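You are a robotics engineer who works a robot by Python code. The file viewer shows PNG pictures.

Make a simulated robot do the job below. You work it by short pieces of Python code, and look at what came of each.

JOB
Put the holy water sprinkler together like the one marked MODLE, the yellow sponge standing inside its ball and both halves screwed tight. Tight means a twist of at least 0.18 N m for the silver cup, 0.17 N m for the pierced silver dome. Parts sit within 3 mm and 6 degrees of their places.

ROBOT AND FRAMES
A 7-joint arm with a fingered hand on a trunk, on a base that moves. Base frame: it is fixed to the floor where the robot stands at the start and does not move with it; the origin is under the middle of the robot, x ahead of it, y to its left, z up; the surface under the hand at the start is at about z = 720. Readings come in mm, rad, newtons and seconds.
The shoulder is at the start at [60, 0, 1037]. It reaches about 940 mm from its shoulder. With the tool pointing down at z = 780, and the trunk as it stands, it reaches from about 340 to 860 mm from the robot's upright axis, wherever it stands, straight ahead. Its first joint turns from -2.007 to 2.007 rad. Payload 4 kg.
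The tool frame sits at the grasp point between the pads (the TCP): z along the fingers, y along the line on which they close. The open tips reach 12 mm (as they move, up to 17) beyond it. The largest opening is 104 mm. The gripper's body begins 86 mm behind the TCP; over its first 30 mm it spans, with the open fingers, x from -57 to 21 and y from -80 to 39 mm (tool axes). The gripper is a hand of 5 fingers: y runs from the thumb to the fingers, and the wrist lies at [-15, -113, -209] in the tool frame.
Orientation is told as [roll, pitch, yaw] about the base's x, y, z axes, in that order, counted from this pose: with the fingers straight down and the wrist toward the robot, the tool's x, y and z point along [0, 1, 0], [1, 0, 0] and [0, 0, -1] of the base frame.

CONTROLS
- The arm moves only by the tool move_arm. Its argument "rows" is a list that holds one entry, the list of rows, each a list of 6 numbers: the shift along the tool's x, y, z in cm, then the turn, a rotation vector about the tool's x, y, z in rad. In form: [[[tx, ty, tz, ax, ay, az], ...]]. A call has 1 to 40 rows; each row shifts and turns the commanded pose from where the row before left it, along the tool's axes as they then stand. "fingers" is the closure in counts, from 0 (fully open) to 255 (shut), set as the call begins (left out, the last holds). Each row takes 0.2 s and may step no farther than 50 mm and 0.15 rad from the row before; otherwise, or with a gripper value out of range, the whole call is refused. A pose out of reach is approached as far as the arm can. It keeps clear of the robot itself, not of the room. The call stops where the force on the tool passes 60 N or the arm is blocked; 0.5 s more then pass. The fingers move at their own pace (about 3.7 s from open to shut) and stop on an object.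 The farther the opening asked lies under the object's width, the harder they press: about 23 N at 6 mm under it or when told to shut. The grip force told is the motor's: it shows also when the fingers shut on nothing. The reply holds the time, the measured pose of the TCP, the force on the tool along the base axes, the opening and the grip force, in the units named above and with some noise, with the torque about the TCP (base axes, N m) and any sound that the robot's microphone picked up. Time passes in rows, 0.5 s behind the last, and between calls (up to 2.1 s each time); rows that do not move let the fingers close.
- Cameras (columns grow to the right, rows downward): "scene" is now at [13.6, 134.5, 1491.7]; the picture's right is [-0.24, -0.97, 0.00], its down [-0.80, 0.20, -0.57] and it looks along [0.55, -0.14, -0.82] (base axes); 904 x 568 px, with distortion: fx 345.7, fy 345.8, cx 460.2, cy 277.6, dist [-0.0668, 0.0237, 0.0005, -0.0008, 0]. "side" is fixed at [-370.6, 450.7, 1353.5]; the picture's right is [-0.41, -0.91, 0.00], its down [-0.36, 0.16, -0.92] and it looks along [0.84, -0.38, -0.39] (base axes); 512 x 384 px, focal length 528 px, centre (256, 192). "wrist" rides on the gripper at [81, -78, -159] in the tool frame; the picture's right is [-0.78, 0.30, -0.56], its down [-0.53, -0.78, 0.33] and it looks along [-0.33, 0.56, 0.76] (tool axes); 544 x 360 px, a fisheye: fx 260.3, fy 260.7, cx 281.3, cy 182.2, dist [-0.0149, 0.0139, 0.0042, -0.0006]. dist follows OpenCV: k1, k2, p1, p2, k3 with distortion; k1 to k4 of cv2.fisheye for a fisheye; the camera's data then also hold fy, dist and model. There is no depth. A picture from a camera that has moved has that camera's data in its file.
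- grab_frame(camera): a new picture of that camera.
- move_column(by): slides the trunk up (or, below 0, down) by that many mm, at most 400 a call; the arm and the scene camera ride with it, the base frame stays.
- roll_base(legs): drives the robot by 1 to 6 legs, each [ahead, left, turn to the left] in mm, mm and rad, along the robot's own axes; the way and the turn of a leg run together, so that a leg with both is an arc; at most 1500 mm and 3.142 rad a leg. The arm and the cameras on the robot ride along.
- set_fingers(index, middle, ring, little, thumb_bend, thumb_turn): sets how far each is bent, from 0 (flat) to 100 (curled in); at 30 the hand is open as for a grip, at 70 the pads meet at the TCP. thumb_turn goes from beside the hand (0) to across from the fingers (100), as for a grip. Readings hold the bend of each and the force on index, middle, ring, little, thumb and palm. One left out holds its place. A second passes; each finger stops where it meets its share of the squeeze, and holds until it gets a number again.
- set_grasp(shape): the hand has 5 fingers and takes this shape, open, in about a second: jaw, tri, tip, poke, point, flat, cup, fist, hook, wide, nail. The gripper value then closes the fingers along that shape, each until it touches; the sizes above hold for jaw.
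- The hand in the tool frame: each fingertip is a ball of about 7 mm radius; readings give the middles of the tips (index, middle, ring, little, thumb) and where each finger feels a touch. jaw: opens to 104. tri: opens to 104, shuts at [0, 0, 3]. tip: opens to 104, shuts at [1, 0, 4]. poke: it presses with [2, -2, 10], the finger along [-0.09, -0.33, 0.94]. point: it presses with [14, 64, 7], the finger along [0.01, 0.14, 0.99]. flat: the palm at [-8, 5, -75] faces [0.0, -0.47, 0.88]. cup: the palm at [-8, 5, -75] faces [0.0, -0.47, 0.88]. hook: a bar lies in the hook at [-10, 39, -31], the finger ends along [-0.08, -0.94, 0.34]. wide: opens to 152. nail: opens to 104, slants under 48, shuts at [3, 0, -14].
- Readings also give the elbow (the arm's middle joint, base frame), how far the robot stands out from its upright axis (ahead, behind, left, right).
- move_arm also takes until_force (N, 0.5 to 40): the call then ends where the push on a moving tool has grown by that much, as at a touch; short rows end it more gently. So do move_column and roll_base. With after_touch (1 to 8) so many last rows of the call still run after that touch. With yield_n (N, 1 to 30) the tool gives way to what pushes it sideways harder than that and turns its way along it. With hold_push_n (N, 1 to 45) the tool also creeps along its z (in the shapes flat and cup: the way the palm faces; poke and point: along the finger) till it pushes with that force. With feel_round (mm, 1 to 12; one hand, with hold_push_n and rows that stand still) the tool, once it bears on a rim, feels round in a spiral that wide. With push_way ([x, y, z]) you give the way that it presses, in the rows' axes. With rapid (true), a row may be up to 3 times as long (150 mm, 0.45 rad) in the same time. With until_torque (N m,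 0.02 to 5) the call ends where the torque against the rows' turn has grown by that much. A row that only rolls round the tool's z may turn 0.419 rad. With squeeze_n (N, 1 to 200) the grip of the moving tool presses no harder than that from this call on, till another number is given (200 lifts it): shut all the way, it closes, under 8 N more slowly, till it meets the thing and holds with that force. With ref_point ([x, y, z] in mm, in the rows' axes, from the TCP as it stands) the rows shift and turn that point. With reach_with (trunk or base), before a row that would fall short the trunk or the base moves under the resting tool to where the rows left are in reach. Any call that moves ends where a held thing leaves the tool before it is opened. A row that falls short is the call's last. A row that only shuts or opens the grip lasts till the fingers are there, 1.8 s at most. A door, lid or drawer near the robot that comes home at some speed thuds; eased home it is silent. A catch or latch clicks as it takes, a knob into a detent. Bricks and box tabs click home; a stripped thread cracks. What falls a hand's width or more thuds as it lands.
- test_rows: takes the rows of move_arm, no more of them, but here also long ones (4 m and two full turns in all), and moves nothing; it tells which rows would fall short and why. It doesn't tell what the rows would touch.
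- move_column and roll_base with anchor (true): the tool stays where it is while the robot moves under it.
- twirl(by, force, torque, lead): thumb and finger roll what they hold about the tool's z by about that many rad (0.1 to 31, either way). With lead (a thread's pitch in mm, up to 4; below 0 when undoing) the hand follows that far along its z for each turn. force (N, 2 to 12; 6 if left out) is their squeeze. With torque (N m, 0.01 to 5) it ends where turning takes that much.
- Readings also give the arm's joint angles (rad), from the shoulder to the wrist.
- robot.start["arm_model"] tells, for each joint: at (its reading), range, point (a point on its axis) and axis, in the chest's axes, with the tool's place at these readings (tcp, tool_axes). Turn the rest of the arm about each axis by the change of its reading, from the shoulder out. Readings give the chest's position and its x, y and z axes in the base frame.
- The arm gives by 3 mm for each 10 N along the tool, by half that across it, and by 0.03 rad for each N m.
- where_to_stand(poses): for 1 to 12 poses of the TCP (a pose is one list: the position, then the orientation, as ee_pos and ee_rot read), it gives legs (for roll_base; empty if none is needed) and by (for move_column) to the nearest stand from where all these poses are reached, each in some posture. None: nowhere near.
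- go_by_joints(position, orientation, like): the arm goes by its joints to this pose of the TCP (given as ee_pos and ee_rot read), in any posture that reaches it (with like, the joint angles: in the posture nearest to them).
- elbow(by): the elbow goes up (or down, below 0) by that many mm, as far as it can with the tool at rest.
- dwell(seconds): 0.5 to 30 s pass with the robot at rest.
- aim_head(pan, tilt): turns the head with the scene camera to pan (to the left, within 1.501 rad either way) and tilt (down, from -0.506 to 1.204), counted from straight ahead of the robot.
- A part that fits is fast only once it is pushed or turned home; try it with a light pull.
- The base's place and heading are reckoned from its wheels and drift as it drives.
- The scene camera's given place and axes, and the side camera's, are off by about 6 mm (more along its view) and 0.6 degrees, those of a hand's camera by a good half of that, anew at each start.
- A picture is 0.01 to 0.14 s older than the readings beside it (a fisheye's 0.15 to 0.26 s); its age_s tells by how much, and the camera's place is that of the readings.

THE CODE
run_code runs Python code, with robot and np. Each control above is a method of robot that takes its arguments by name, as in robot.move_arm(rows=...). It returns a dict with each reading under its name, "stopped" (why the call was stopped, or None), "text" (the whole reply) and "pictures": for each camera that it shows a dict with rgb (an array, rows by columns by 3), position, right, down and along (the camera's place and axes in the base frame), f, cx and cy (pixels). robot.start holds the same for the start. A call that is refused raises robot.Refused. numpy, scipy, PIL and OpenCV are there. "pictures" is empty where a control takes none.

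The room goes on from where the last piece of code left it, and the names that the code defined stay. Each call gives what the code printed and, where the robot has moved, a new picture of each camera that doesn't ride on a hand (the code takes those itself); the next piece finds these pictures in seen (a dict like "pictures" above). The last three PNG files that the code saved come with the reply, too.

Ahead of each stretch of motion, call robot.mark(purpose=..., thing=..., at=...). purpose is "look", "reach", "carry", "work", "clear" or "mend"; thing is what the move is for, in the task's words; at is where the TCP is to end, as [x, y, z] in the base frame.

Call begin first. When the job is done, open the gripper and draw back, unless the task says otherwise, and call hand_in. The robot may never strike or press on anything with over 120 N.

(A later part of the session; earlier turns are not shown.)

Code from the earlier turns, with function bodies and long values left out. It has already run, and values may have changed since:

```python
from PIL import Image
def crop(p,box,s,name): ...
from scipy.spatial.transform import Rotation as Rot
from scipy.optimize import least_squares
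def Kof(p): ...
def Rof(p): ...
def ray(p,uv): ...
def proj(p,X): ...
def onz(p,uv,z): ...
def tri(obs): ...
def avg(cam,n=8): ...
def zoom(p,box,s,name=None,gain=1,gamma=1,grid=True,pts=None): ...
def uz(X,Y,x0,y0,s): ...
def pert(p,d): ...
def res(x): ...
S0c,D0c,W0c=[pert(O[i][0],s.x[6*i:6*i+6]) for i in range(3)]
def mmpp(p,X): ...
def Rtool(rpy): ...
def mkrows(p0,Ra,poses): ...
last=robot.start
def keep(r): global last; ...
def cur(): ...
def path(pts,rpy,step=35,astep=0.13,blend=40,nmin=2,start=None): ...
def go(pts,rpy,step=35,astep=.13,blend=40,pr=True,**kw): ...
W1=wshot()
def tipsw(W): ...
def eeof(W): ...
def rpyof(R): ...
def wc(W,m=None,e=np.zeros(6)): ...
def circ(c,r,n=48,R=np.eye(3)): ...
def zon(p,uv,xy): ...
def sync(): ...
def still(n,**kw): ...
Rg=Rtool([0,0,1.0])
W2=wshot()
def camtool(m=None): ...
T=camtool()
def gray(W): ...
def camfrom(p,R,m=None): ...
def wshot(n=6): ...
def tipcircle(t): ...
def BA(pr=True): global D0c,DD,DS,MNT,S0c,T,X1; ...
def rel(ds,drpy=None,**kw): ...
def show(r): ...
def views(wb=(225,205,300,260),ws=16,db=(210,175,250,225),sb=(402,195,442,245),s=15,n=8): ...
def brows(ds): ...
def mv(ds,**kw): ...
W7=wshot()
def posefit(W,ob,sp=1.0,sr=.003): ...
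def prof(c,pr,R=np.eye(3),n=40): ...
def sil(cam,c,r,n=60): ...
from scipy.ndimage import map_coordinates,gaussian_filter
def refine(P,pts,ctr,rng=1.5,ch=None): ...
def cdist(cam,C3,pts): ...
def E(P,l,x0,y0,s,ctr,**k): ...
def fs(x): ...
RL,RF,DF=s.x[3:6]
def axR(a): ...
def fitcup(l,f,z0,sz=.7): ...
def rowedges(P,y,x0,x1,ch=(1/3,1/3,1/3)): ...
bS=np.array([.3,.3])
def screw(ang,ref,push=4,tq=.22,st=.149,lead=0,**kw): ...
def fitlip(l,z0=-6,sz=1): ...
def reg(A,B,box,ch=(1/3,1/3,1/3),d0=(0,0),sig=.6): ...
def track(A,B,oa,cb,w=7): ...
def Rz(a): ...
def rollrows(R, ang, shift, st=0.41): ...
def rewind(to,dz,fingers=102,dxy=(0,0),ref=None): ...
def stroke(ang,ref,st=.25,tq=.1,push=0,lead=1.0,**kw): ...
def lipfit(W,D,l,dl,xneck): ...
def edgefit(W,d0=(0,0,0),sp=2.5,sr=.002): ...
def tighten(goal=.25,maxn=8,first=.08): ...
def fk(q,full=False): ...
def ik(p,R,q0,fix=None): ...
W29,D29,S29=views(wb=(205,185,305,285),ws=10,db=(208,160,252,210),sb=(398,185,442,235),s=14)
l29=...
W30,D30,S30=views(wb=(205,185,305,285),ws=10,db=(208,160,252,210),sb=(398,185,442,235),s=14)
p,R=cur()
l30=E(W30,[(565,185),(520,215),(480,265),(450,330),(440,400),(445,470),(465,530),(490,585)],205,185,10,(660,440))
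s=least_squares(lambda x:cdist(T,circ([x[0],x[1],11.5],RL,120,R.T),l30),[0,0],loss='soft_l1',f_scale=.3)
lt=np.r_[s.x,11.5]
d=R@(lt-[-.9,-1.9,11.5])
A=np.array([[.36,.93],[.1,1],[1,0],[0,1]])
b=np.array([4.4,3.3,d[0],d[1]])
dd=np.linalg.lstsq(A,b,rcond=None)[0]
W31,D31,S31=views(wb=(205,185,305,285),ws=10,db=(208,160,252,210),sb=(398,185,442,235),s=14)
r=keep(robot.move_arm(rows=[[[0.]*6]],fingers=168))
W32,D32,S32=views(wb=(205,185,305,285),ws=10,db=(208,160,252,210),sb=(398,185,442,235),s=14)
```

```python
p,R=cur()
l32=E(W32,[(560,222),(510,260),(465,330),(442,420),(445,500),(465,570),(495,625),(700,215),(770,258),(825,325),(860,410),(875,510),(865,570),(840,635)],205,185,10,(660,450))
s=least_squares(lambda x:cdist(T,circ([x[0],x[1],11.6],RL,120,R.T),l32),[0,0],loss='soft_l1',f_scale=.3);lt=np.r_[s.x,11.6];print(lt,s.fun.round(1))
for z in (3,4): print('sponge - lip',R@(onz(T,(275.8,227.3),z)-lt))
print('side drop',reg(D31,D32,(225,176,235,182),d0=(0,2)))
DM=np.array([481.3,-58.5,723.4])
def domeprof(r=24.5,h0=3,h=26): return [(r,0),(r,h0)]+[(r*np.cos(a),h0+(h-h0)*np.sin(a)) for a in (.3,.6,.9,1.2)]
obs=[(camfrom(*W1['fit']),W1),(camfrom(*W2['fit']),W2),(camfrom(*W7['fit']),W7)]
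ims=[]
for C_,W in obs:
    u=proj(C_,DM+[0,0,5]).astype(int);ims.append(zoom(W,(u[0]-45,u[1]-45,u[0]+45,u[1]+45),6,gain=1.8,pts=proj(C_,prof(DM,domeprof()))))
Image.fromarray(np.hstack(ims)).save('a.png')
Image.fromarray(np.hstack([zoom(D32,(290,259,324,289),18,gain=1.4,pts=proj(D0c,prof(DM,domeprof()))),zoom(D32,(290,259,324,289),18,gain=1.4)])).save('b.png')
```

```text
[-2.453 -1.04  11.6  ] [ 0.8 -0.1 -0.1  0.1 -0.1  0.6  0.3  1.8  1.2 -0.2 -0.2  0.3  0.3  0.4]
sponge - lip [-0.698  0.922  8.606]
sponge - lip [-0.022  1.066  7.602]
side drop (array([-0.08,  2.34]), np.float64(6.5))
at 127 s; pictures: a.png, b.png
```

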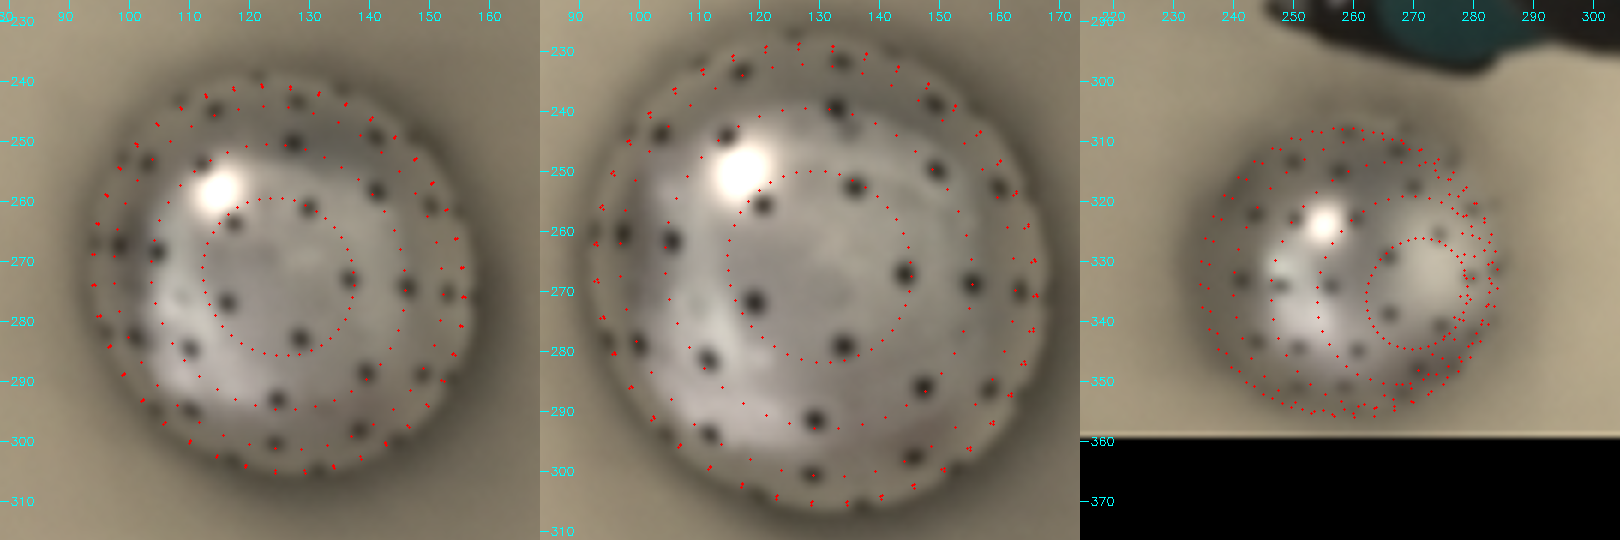

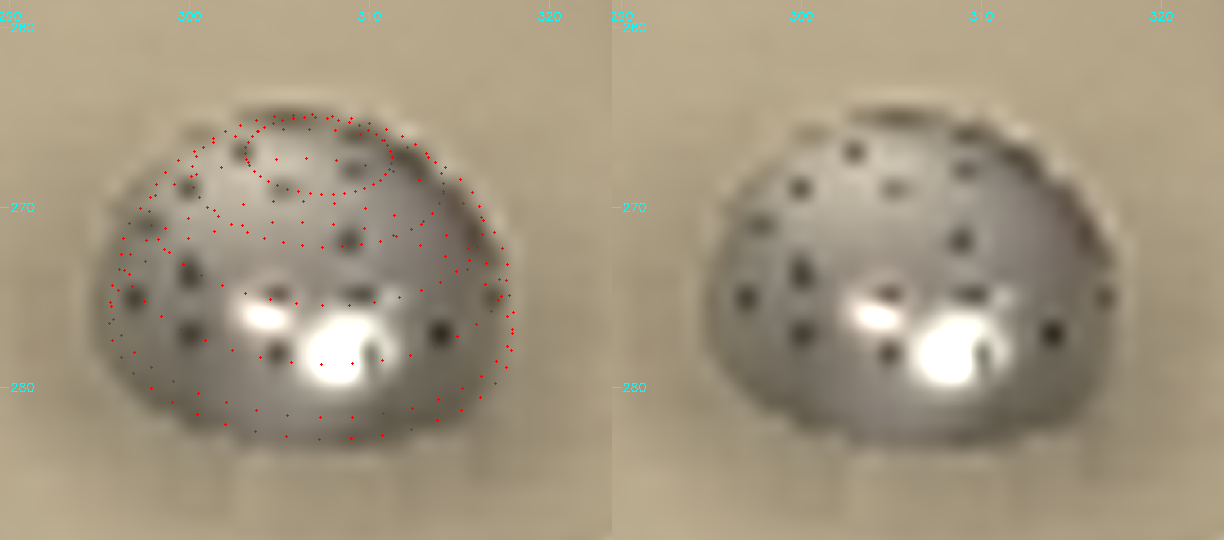

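```python
p,R=cur();DM=np.array([481.3,-57.5,723.4])
tg=np.array([DM[0],DM[1],735.])-Rg@[-.3,-1,0]
robot.mark(purpose='reach',thing='pierced silver dome',at=tg.round(1).tolist())
pc=np.array([590.5,77.8,934.5])
rows=path([[pc[0],pc[1],975],[tg[0],tg[1],930],tg+[0,0,32]],[0,0,1.0],step=30,blend=45,start=(pc,R))
r=keep(robot.move_arm(rows=[rows],fingers=80));show(r)
W33,D33,S33=views(wb=(205,185,305,285),ws=10,db=(208,160,252,210),sb=(398,185,442,235),s=14)
zoom(W33,(205,185,305,285),10,'b.png',gain=1.9,gamma=.75,pts=proj(camfrom(*W33['rd']),prof(DM,[(25,0),(0,27)])))
zoom(W33,(0,0,544,360),2.5,'a.png',gain=1.7)
```

```text
time: 131.1
ee_pos: [483.4, -56.2, 767.5]
ee_rot: [-0.001, -0.004, 1.0]
force: [-0.1, 0.4, 0.1]
moment: [0.01, -0.02, -0.04]
opening: 70.1
grip_force: 0.0
shape: tri
bend: [42.0, 43.0, 95.0, 96.0, 44.0, 99.0]
finger forces: [0.1, 0.1, 0.0, 0.0, 0.0, 0.0]
fingertips: [[9.2, 43.0, 4.3], [-9.1, 42.6, 4.2], [-25.1, -7.4, -55.9], [-36.6, -7.9, -62.1], [0.6, -43.7, 3.0]]
joint angles: [0.993, 0.953, 0.742, 1.888, 0.171, 0.41, -1.674]
joints allow a turn about the tool's z of: [6.283, -2.793]
ee by cam [485.565 -55.028 767.768] [-0.004 -0.008  0.998]
at 131 s; pictures: scene, side, c.png, b.png, a.png
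```

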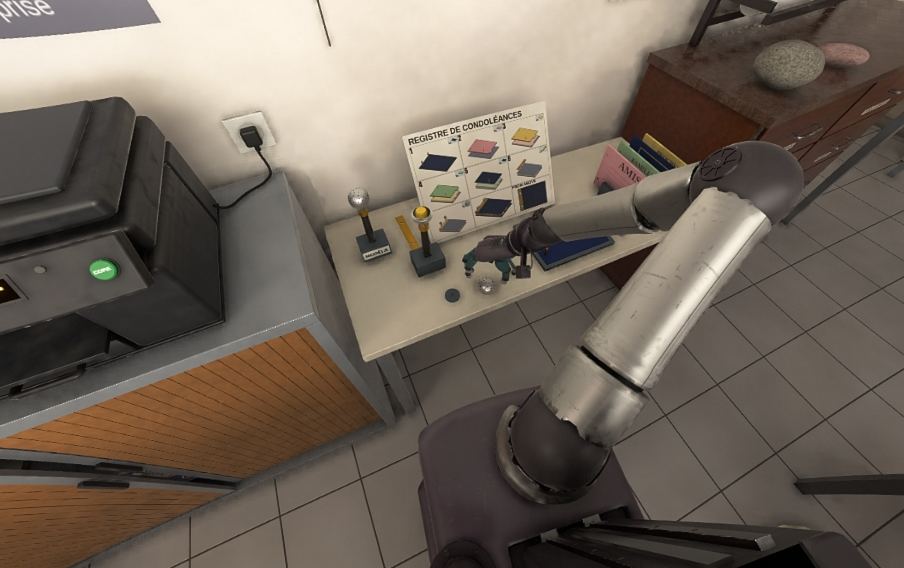

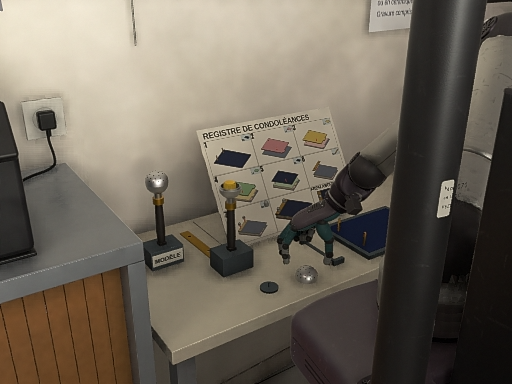

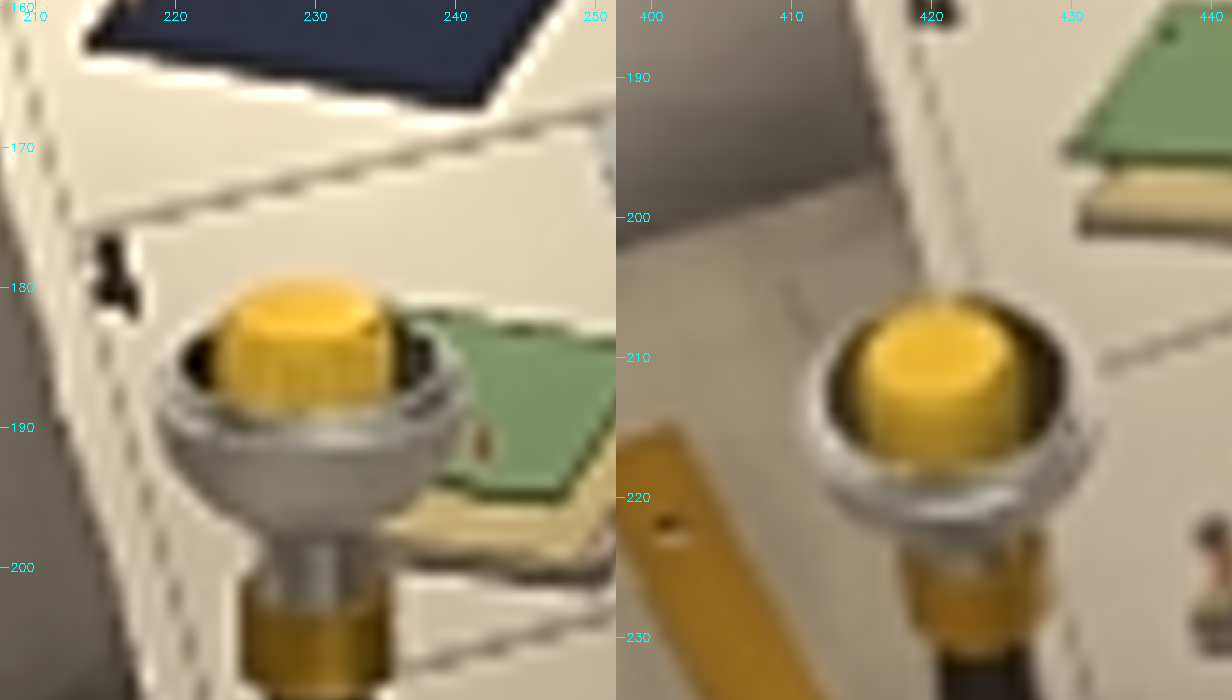

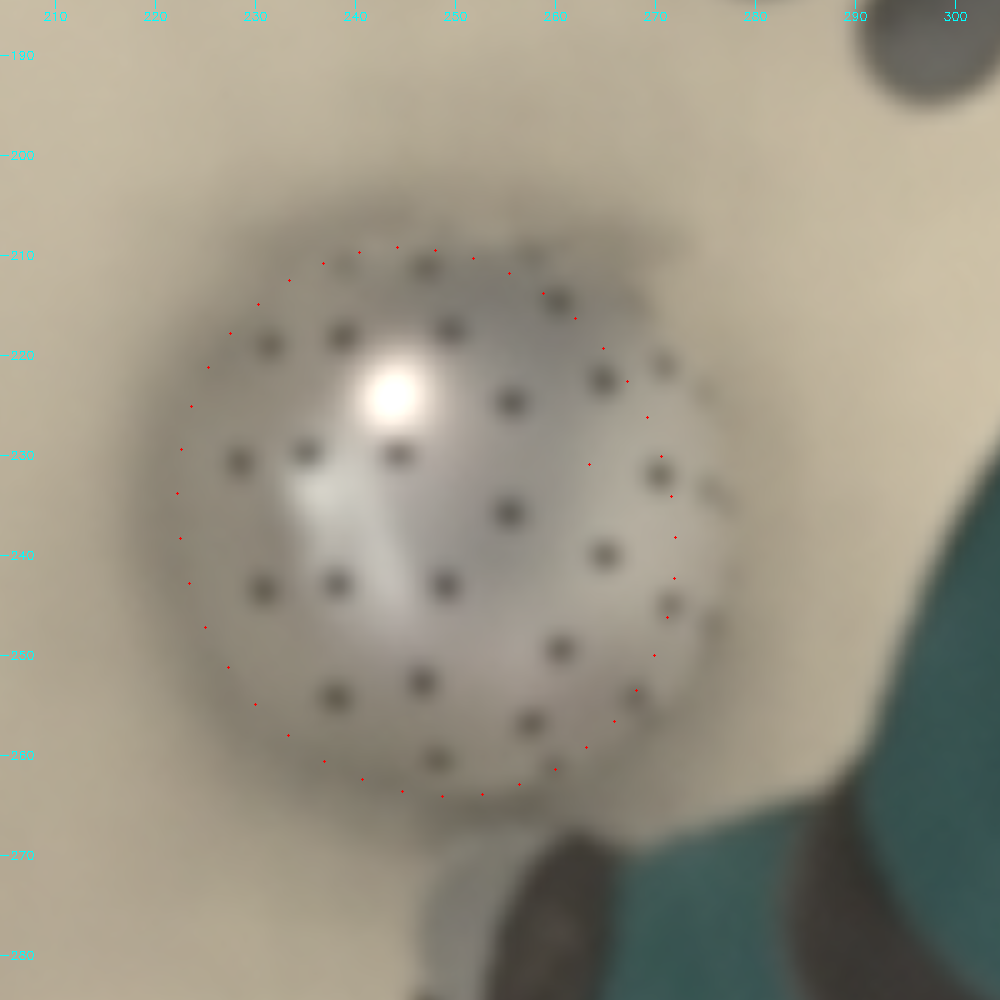

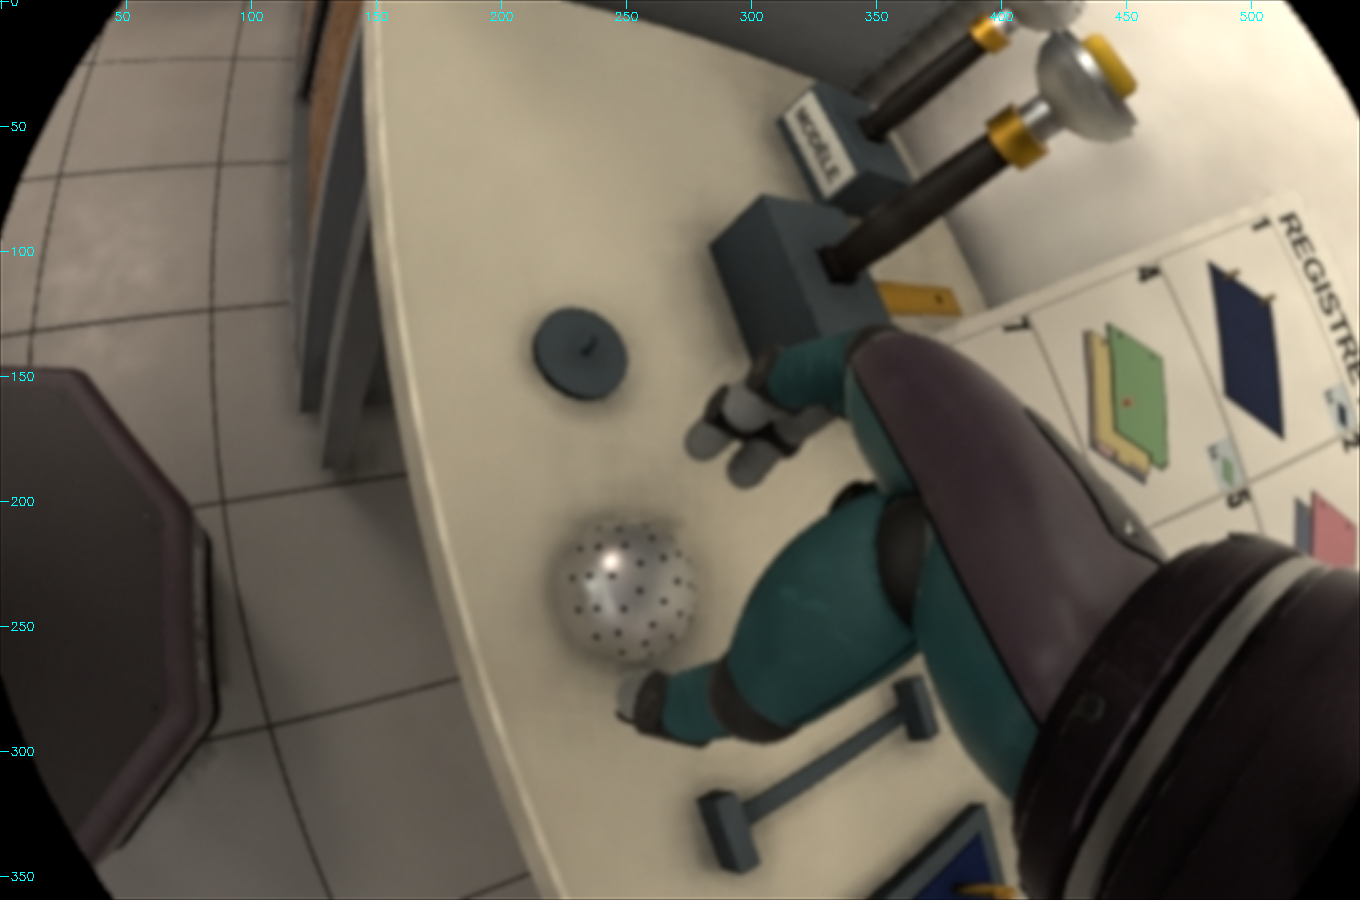

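```python
def blob(P,uv,r=2):
    g=P['rgbf'].mean(2);L=gaussian_filter(g,2.5)-gaussian_filter(g,1.0)
    xs=np.arange(-r,r+.01,.05);X,Y=np.meshgrid(uv[0]+xs,uv[1]+xs);v=map_coordinates(L,[Y,X],order=3);i=v.argmax();return np.array([X.flat[i],Y.flat[i]])
rg33=[[(510,402),(603,380),(659,473),(605,554),(510,513)],[(398,455),(451,331),(557,301),(664,366),(708,488),(670,605),(561,650),(446,585)],[(306,452),(343,337),(426,267),(633,697),(531,722),(423,682),(338,584)],[(240,463),(270,345),(263,590),(335,697),(438,760)]]
rg33=[np.array([blob(W33,uz(*q,205,185,10),1) for q in l]) for l in rg33]
rg1=[[(258,1016),(333,1000),(374,1071),(324,1131),(251,1095)],[(227,957),(317,935),(401,984),(432,1079),(391,1165),(302,1192),(214,1140),(182,1044)],[(239,903),(321,894),(400,929),(456,998),(472,1085),(447,1166),(384,1223),(299,1236),(214,1202),(160,1129),(144,1038),(172,956)],[(204,893),(282,869),(343,1262),(120,1035),(131,1125)]]
rg1=[np.array([blob(W1,uz(*q,75,95,6),.8) for q in l]) for l in rg1]
C1=camfrom(*W1['fit']);C33=camfrom(*W33['rd'])
def f(x):
    r=[]
    for k in range(4):
        r+=list(cdist(C33,circ([x[0],x[1],723.4+x[4+k]],x[8+k],120),rg33[k])/.2)+list(cdist(C1,circ([x[2],x[3],723.4+x[4+k]],x[8+k],120),rg1[k])/.2)
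    return np.r_[r,(x[4]-26.3)/.3]
s=least_squares(f,[481,-57,481,-57,26,22,17,11,8,15,20,23.5],loss='soft_l1');print(s.x,np.std(s.fun))
DMb=np.array([s.x[0],s.x[1],723.4])
HOLES=np.array([onz(C33,u,723.4+s.x[4+k])-DMb for k in range(4) for u in rg33[k]])
p,R=cur();print('dome in tool',R.T@(DMb-p))
d=DMb-R@[-.3,-1,0]-p;print(d)
```

```text
[480.694 -57.492 481.971 -57.919  26.299  23.284  17.964  13.316   7.691  14.686  20.021  23.991] 0.893945580324674
dome in tool [ 1.624 -2.726 44.088]
[ -2.419  -0.288 -44.096]
at 131 s; pictures: none, as the robot has not moved
```

```python
mv([[-.5,-.1,-5,0,.002,0],[-.5,-.1,-5,0,.002,0],[-.4,0,-5],[0,0,-5],[0,0,-5],[0,0,-3]]+[[0,0,-1.2]]*7,until_force=2)
def domefit(W,x0,name='b.png',box=(225,175,325,275),it=(4,2,1.2)):
    # pose in tool frame: rim centre, rotvec on top of upright
    x=np.array(x0,float);B=W33['rd'][1].T
    P3=lambda x,H:x[:3]+H@(Rot.from_rotvec(x[3:]).as_matrix()@B).T
    g=W['rgbf'].mean(2);L=gaussian_filter(g,2.5)-gaussian_filter(g,1.0)
    for rr in it:
        X=P3(x,HOLES);N=X-P3(x,np.array([[0,0,3.]]));N/=np.linalg.norm(N,axis=1)[:,None];V=T['position']-X;V/=np.linalg.norm(V,axis=1)[:,None]
        U=np.array([blob(W,u,rr) for u in proj(T,X)]);ok=((N*V).sum(1)>.4)&(map_coordinates(L,U.T[::-1],order=1)>2.5)
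        s=least_squares(lambda x:np.r_[(proj(T,P3(x,HOLES[ok]))-U[ok]).ravel()/.2,(x[2]-x0[2])/1.5],x,loss='cauchy' if rr<3 else 'soft_l1');x=s.x
    Q=Rot.from_rotvec(x[3:]).as_matrix()@B
    print('dome',x,'axis tool',Q[:,2],'n',ok.sum(),'res',np.median(np.abs(s.fun)),'sd',np.sqrt(np.diag(np.linalg.inv(s.jac.T@s.jac))))
    zoom(W,box,10,name,gain=1.9,gamma=.75,pts=proj(T,np.vstack([P3(x,HOLES[ok]),circ(x[:3],25,60,Q)])))
    return x,Q
W34=wshot();p,R=cur();x34,Q34=domefit(W34,np.r_[R.T@(DMb-p),0,0,0])
```

```text
time: 134.6
ee_pos: [482.0, -55.7, 731.5]
ee_rot: [-0.001, -0.004, 1.0]
force: [-0.6, 0.6, 0.1]
moment: [0.03, -0.05, 0.02]
opening: 70.7
grip_force: 0.0
shape: tri
bend: [42.0, 43.0, 95.0, 96.0, 44.0, 99.0]
finger forces: [0.1, 0.0, 0.0, 0.0, 0.0, 0.0]
fingertips: [[9.2, 43.0, 4.3], [-8.1, 42.0, 4.4], [-25.1, -7.4, -55.9], [-36.6, -7.9, -62.1], [0.6, -43.7, 3.0]]
joint angles: [0.979, 1.049, 0.714, 1.869, 0.141, 0.353, -1.705]
joints allow a turn about the tool's z of: [6.283, -2.793]
stopped in row 13: the force on the tool changed by as much as was asked; the commanded pose now lies on the row's line, as far along as the tool got
ee by cam [483.856 -56.037 731.073] [-0.002 -0.005  0.999]
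dome [ 0.76  -2.348  9.123 -0.003  0.002 -0.002] axis tool [-0.003  0.001 -1.   ] n 22 res 0.5591616128654664 sd [0.393 0.403 0.468 0.011 0.013 0.006]
at 135 s; pictures: scene, side, b.png
```

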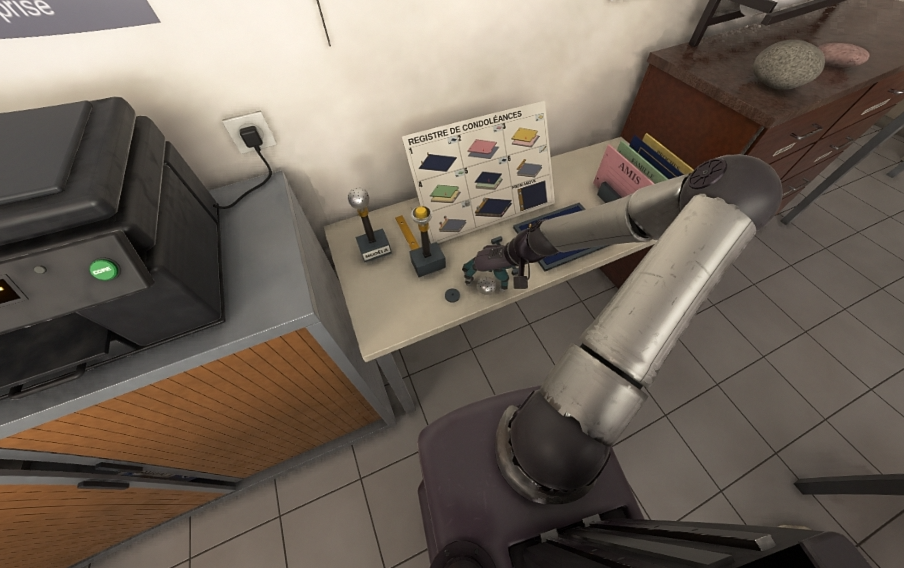

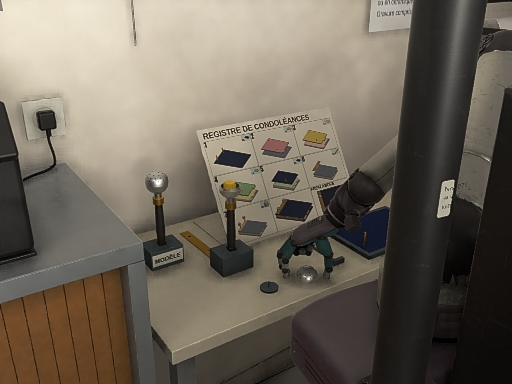

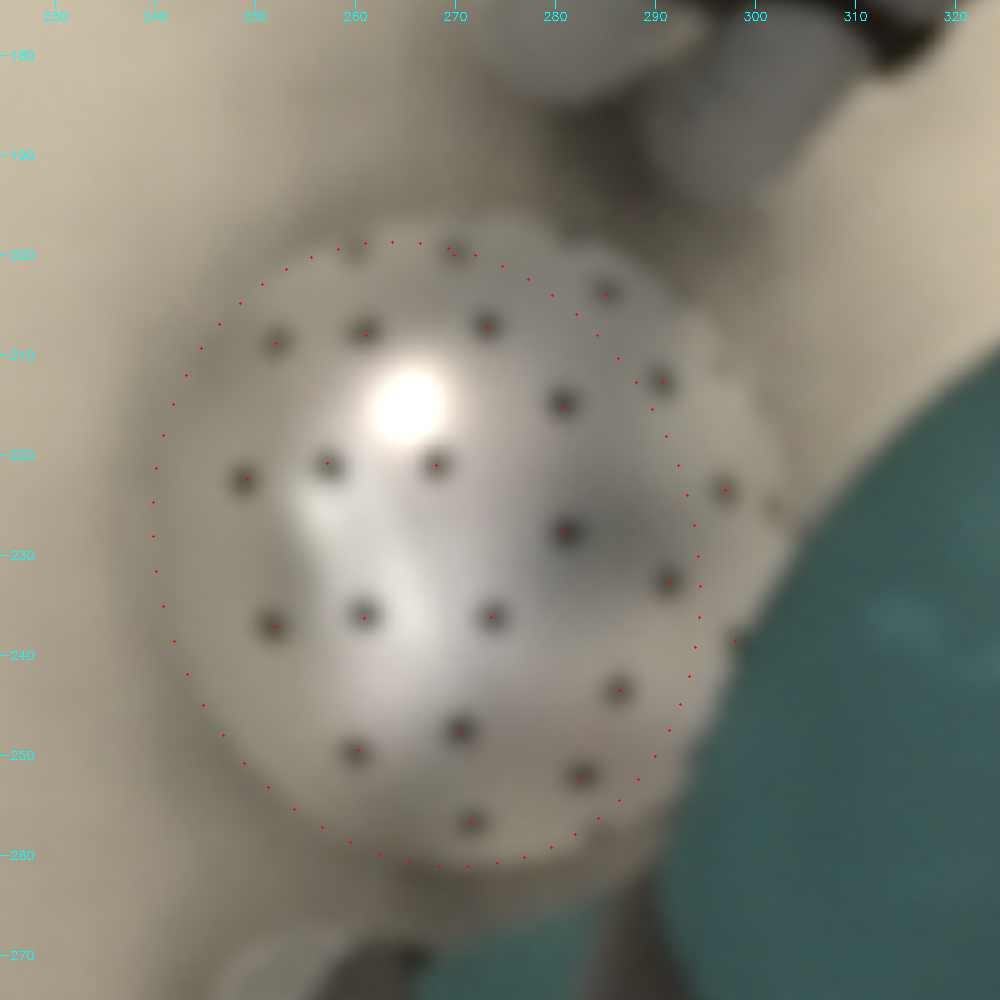

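```python
mv([[0,0,.5]]+[[0,0,0]]*7,fingers=255,squeeze_n=11)
W35=wshot();x35,Q35=domefit(W35,x34)
```

```text
time: 137.5
ee_pos: [482.0, -55.7, 732.0]
ee_rot: [-0.001, -0.003, 1.0]
force: [-0.2, 1.1, 1.1]
mean force: [-0.17, -0.02, 1.19]
moment: [-0.02, 0.0, 0.01]
opening: 40.4
grip_force: 11.7
shape: tri
bend: [55.0, 54.0, 100.0, 100.0, 55.0, 100.0]
finger forces: [4.0, 5.7, 0.0, 0.1, 10.1, 0.0]
fingertips: [[9.0, 27.3, 4.0], [-9.4, 27.1, 4.3], [-25.0, -5.5, -64.6], [-37.3, -5.8, -70.2], [-0.7, -30.8, 2.1]]
touch: [[7.3, 21.8, 5.0], [-8.3, 23.8, 4.3], -, -, [-1.4, -24.6, 5.2]]
joint angles: [0.977, 1.045, 0.712, 1.869, 0.141, 0.353, -1.703]
joints allow a turn about the tool's z of: [6.283, -2.793]
ee by cam [484.029 -56.034 732.112] [-0.003 -0.003  0.998]
dome [ 0.639 -1.739  9.372  0.006  0.    -0.008] axis tool [-0.001  0.01  -1.   ] n 22 res 0.6984739397938711 sd [0.458 0.547 0.591 0.015 0.016 0.008]
at 138 s; pictures: scene, side, b.png
```

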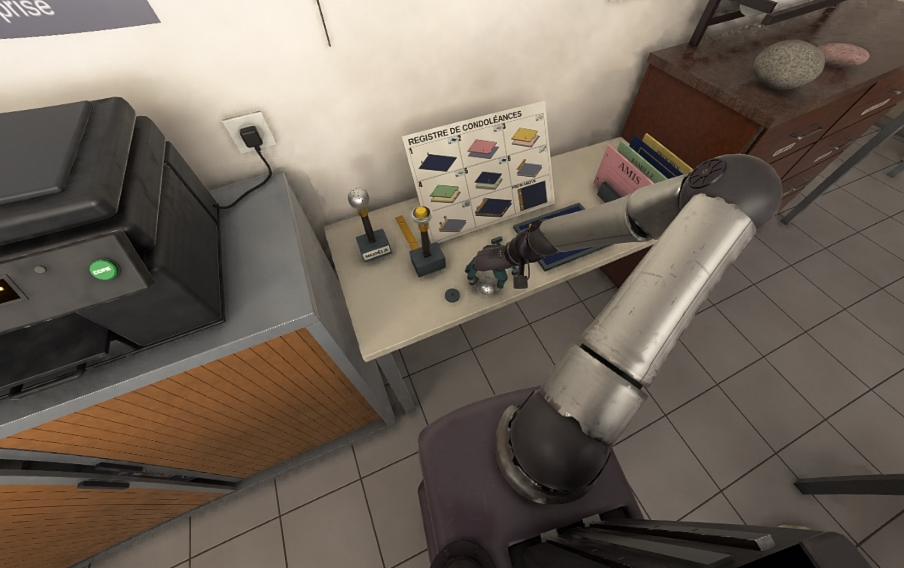

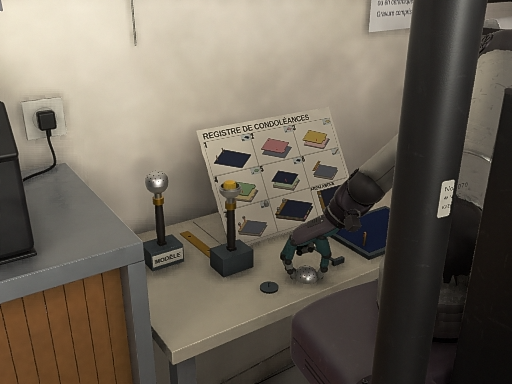

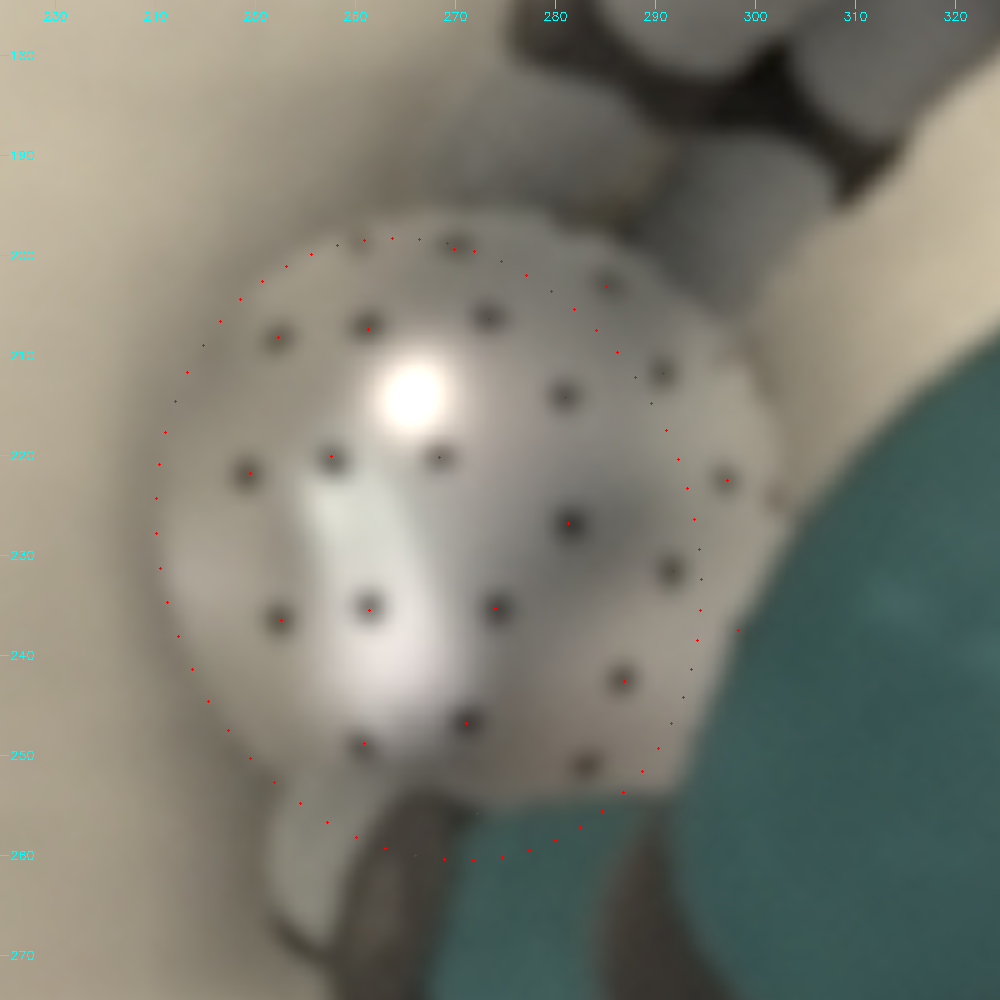

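```python
R19=Rtool([0,0,1.9]);tg=np.array([591.8,75.0,946.])-R19@[.6,-1.7,0]
robot.mark(purpose='carry',thing='pierced silver dome',at=[round(tg[0],1),round(tg[1],1),930])
mv([[0,0,2],[0,0,4],[0,0,6]])
W36=wshot(4);x36,Q36=domefit(W36,x35)
assert min(np.array(last['finger forces'])[[0,1,4]])>2 and np.linalg.norm(x36[:3]-x35[:3])<2 and np.linalg.norm(x36[3:5])<.06
p,R=cur()
go([[p[0],p[1],930],[tg[0]-25,tg[1]-30,975],tg+[0,0,18],tg],[0,0,1.9],step=26,blend=50)
W37,D37,S37=views(db=(208,160,252,210),sb=(398,185,442,235),s=14)
x37,Q37=domefit(W37,x36,box=(215,180,315,280))
```

```text
time: 138.6
ee_pos: [481.6, -58.2, 745.3]
ee_rot: [-0.001, -0.004, 1.0]
force: [-0.6, 0.8, -0.6]
moment: [-0.04, 0.03, 0.0]
opening: 39.0
grip_force: 10.7
shape: tri
bend: [55.0, 55.0, 100.0, 100.0, 55.0, 100.0]
finger forces: [3.3, 5.0, 0.0, 0.1, 7.9, 0.0]
fingertips: [[8.6, 25.8, 3.4], [-9.4, 27.1, 4.3], [-25.0, -5.5, -64.6], [-36.5, -6.5, -71.3], [-1.0, -28.5, 2.5]]
touch: [[6.6, 22.0, 4.9], [-8.2, 22.0, 5.3], -, -, [-0.8, -23.9, 4.9]]
joint angles: [0.988, 1.011, 0.726, 1.881, 0.148, 0.372, -1.689]
joints allow a turn about the tool's z of: [6.283, -2.793]
ee by cam [483.537 -56.104 745.951] [-0.004 -0.005  0.998]
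dome [ 0.007 -1.893 11.362 -0.067  0.019 -0.045] axis tool [-0.022 -0.062 -0.998] n 21 res 0.6916927561557884 sd [0.493 0.617 0.547 0.018 0.017 0.01 ]
Traceback (most recent call last):
  File "code64", line 6, in <module>
    assert min(np.array(last['finger forces'])[[0,1,4]])>2 and np.linalg.norm(x36[:3]-x35[:3])<2 and np.linalg.norm(x36[3:5])<.06
           ^^^^^^^^^^^^^^^^^^^^^^^^^^^^^^^^^^^^^^^^^^^^^^^^^^^^^^^^^^^^^^^^^^^^^^^^^^^^^^^^^^^^^^^^^^^^^^^^^^^^^^^^^^^^^^^^^^^^^^
AssertionError
at 139 s; pictures: scene, side, b.png
```

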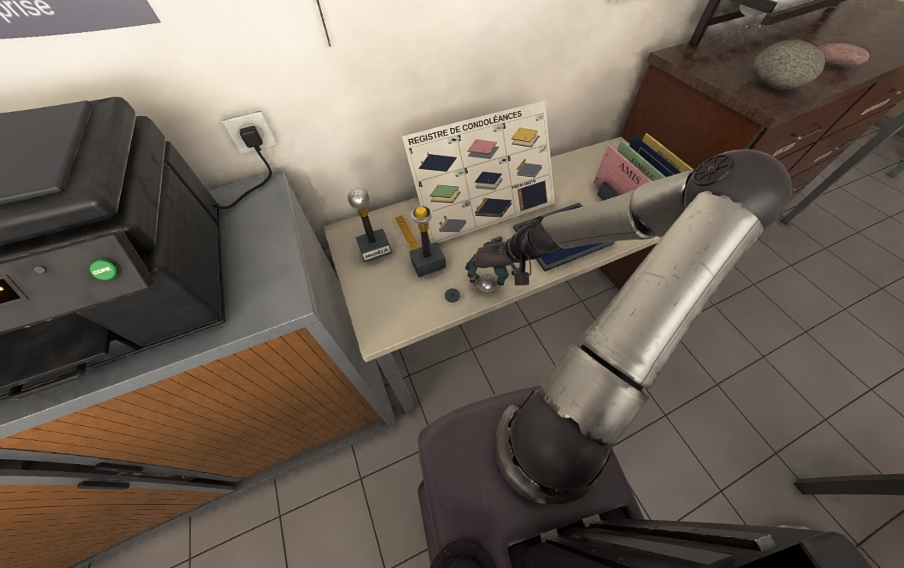

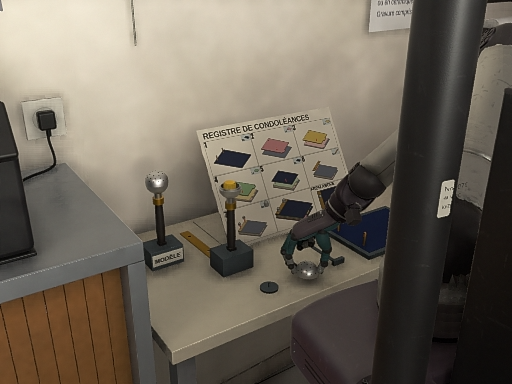

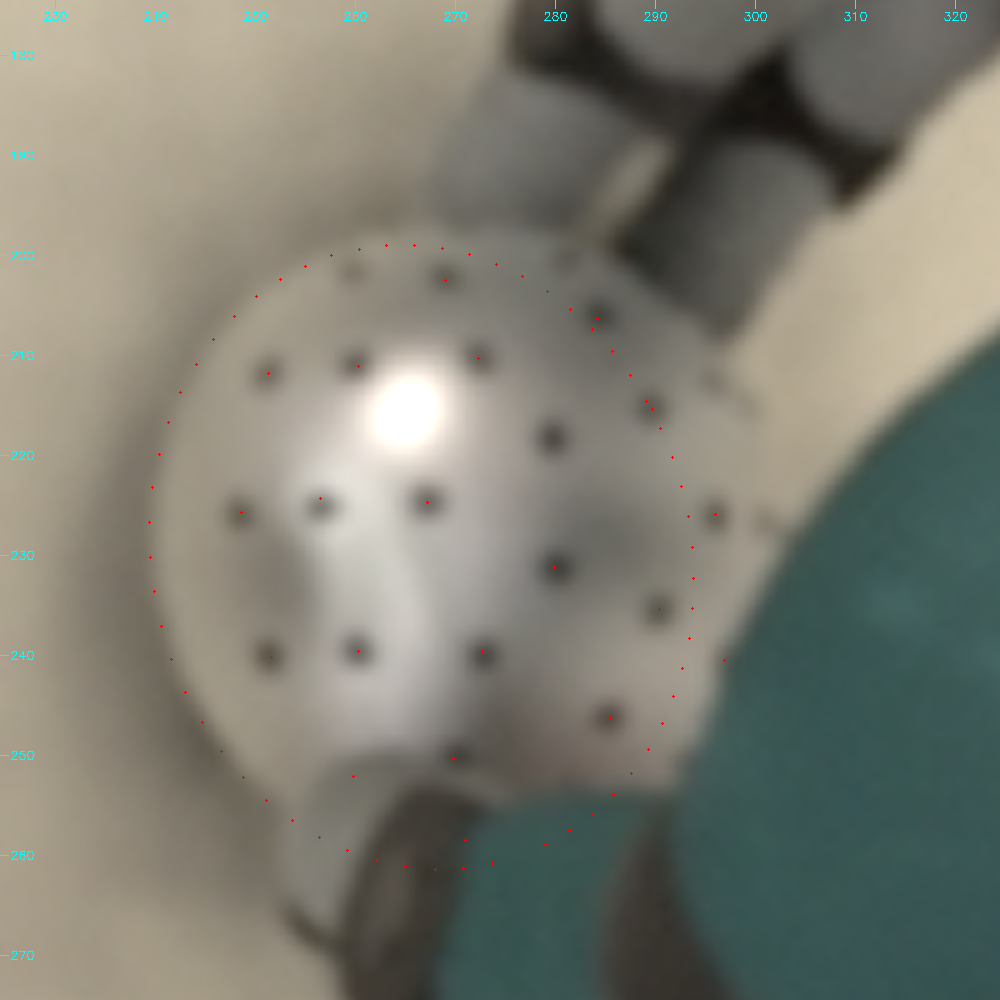

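```python
r=keep(robot.dwell(seconds=1.0));show(r)
W36b=wshot(4);x36b,Q36b=domefit(W36b,x36,it=(2,1.2))
print(reg(W36,W36b,(245,205,295,246)))
D=avg('side',6);zoom(D,(280,245,335,290),16,'c.png',gain=1.5)
```

```text
time: 139.6
ee_pos: [481.6, -58.2, 745.3]
ee_rot: [-0.001, -0.004, 1.0]
force: [0.1, -0.4, 0.2]
mean force: [0.15, 0.28, -0.57]
moment: [-0.03, -0.01, -0.01]
opening: 39.0
grip_force: 10.6
shape: tri
bend: [55.0, 55.0, 100.0, 100.0, 55.0, 100.0]
finger forces: [3.2, 5.0, 0.0, 0.0, 7.8, 0.0]
fingertips: [[8.6, 25.8, 3.4], [-9.4, 27.1, 4.3], [-25.0, -5.5, -64.6], [-36.5, -6.5, -71.3], [-1.0, -28.5, 2.5]]
touch: [[7.7, 20.6, 4.6], [-8.5, 21.9, 4.4], -, -, [-0.7, -23.6, 5.1]]
joint angles: [0.988, 1.011, 0.726, 1.881, 0.148, 0.372, -1.691]
ee by cam [483.489 -55.998 746.031] [-0.004 -0.005  0.998]
dome [ 0.046 -1.72  11.612 -0.071  0.025 -0.048] axis tool [-0.027 -0.067 -0.997] n 21 res 0.6912026469214538 sd [0.485 0.528 0.483 0.016 0.017 0.009]
(array([0.01, 0.  ]), np.float64(1.5))
at 140 s; pictures: scene, side, b.png, c.png
```

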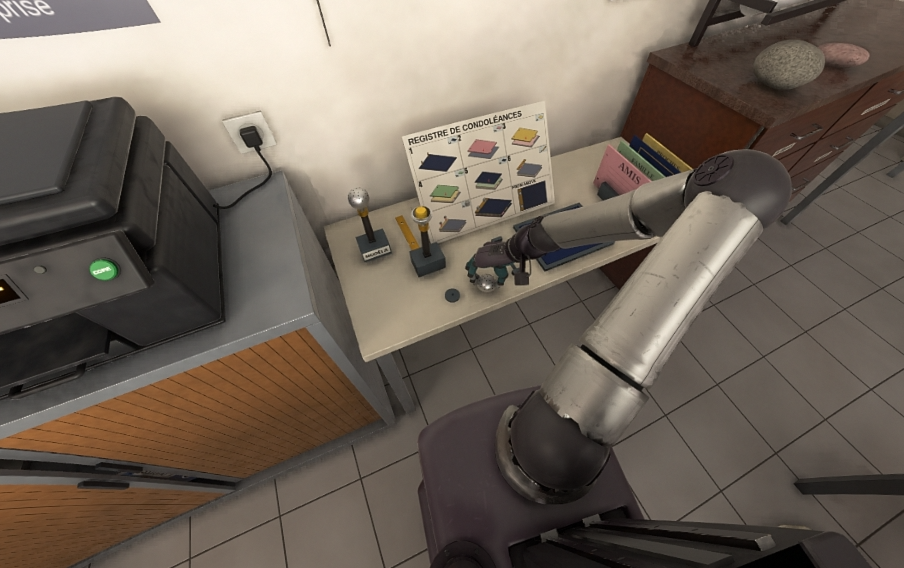

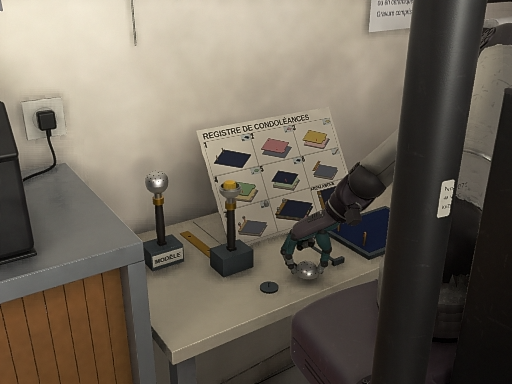

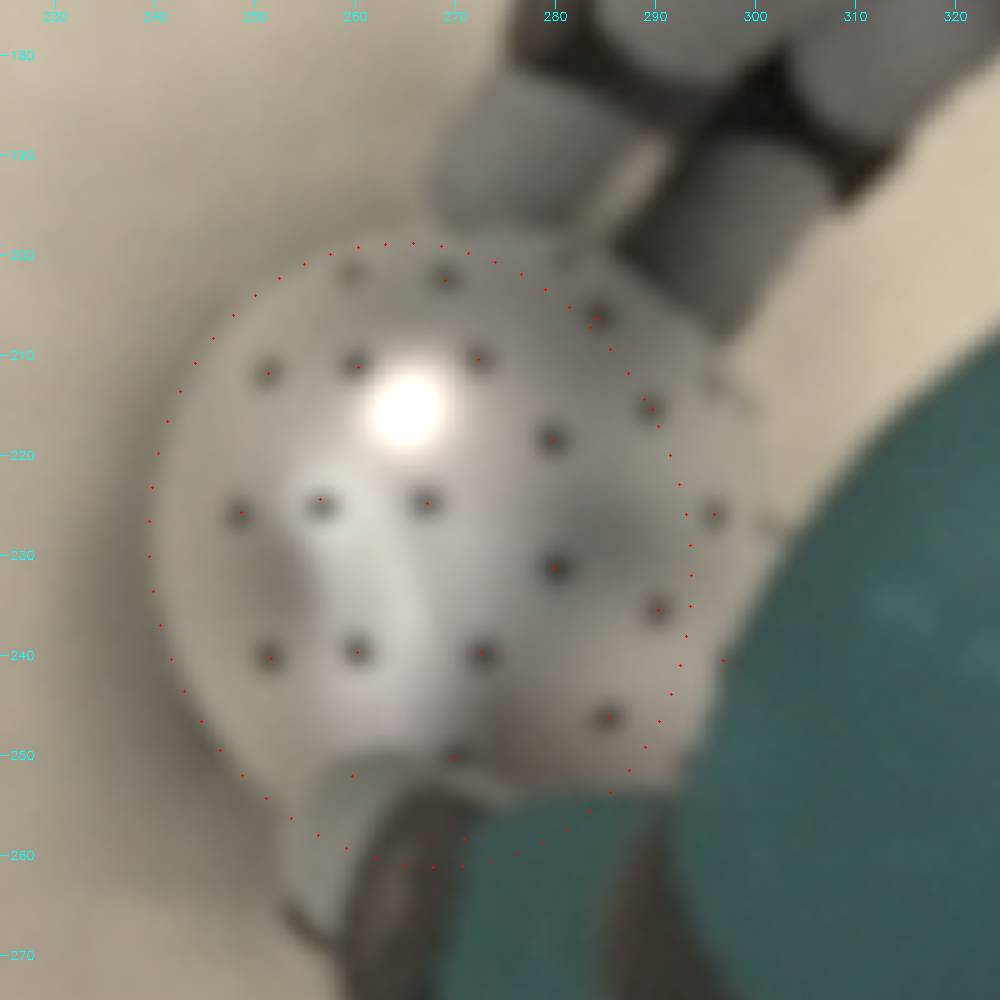

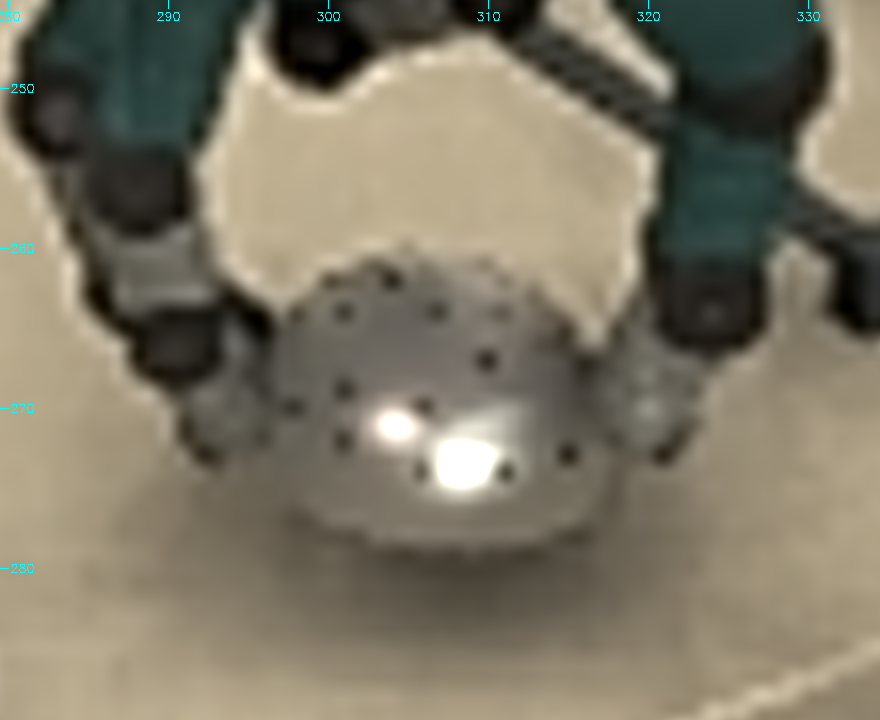

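```python
def upright(Rn,at):
    ab=Rn@at;ab/=np.linalg.norm(ab);return Rot.from_rotvec(np.cross(ab,[0,0,1])).as_matrix()@Rn
at=(Q36[:,2]+Q36b[:,2])/2;R2=upright(R19,at)
tg=np.array([591.8,75.0,936.])-R2@x36b[:3];print(tg,rpyof(R2))
p,R=cur();pc=np.array([481.0,-56.9,744.5])
rows=path([[pc[0],pc[1],920],[tg[0]-30,tg[1]-36,978],tg+[0,0,22],tg],R2,step=22,blend=50,start=(pc,R))
r=keep(robot.move_arm(rows=[rows]));show(r)
W37,D37,S37=views(db=(208,160,252,210),sb=(398,185,442,235),s=14)
x37,Q37=domefit(W37,x36b,box=(215,180,315,280))
p,R=cur();print('rim',p+R@x37[:3],'axis',R@Q37[:,2])
```

```text
[590.78   77.257 947.475] [-0.024  0.065  1.899]
time: 144.0
ee_pos: [591.6, 79.0, 946.6]
ee_rot: [-0.021, 0.071, 1.901]
force: [0.0, -0.3, -0.5]
moment: [-0.02, -0.03, -0.02]
opening: 39.0
grip_force: 11.1
shape: tri
bend: [55.0, 55.0, 100.0, 100.0, 55.0, 100.0]
finger forces: [3.5, 5.1, 0.0, 0.0, 8.1, 0.1]
fingertips: [[8.6, 25.8, 3.4], [-9.4, 27.1, 4.3], [-24.5, -4.1, -66.2], [-36.5, -6.5, -71.3], [-0.4, -27.4, 4.1]]
touch: [[7.3, 20.9, 4.9], [-7.6, 21.5, 5.4], -, -, [-1.3, -23.4, 5.1]]
joint angles: [0.464, 0.934, 0.883, 1.159, -0.099, 1.349, -1.698]
joints allow a turn about the tool's z of: [4.538, -1.047]
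ee by cam [591.865  83.152 945.939] [-0.02   0.069  1.903]
dome [ 0.524 -2.001 11.109 -0.073  0.028 -0.047] axis tool [-0.03  -0.068 -0.997] n 21 res 0.5449335714222059 sd [0.465 0.581 0.512 0.018 0.015 0.01 ]
rim [592.228  76.271 935.652] axis [0.008 0.006 1.   ]
at 144 s; pictures: scene, side, c.png, b.png
```

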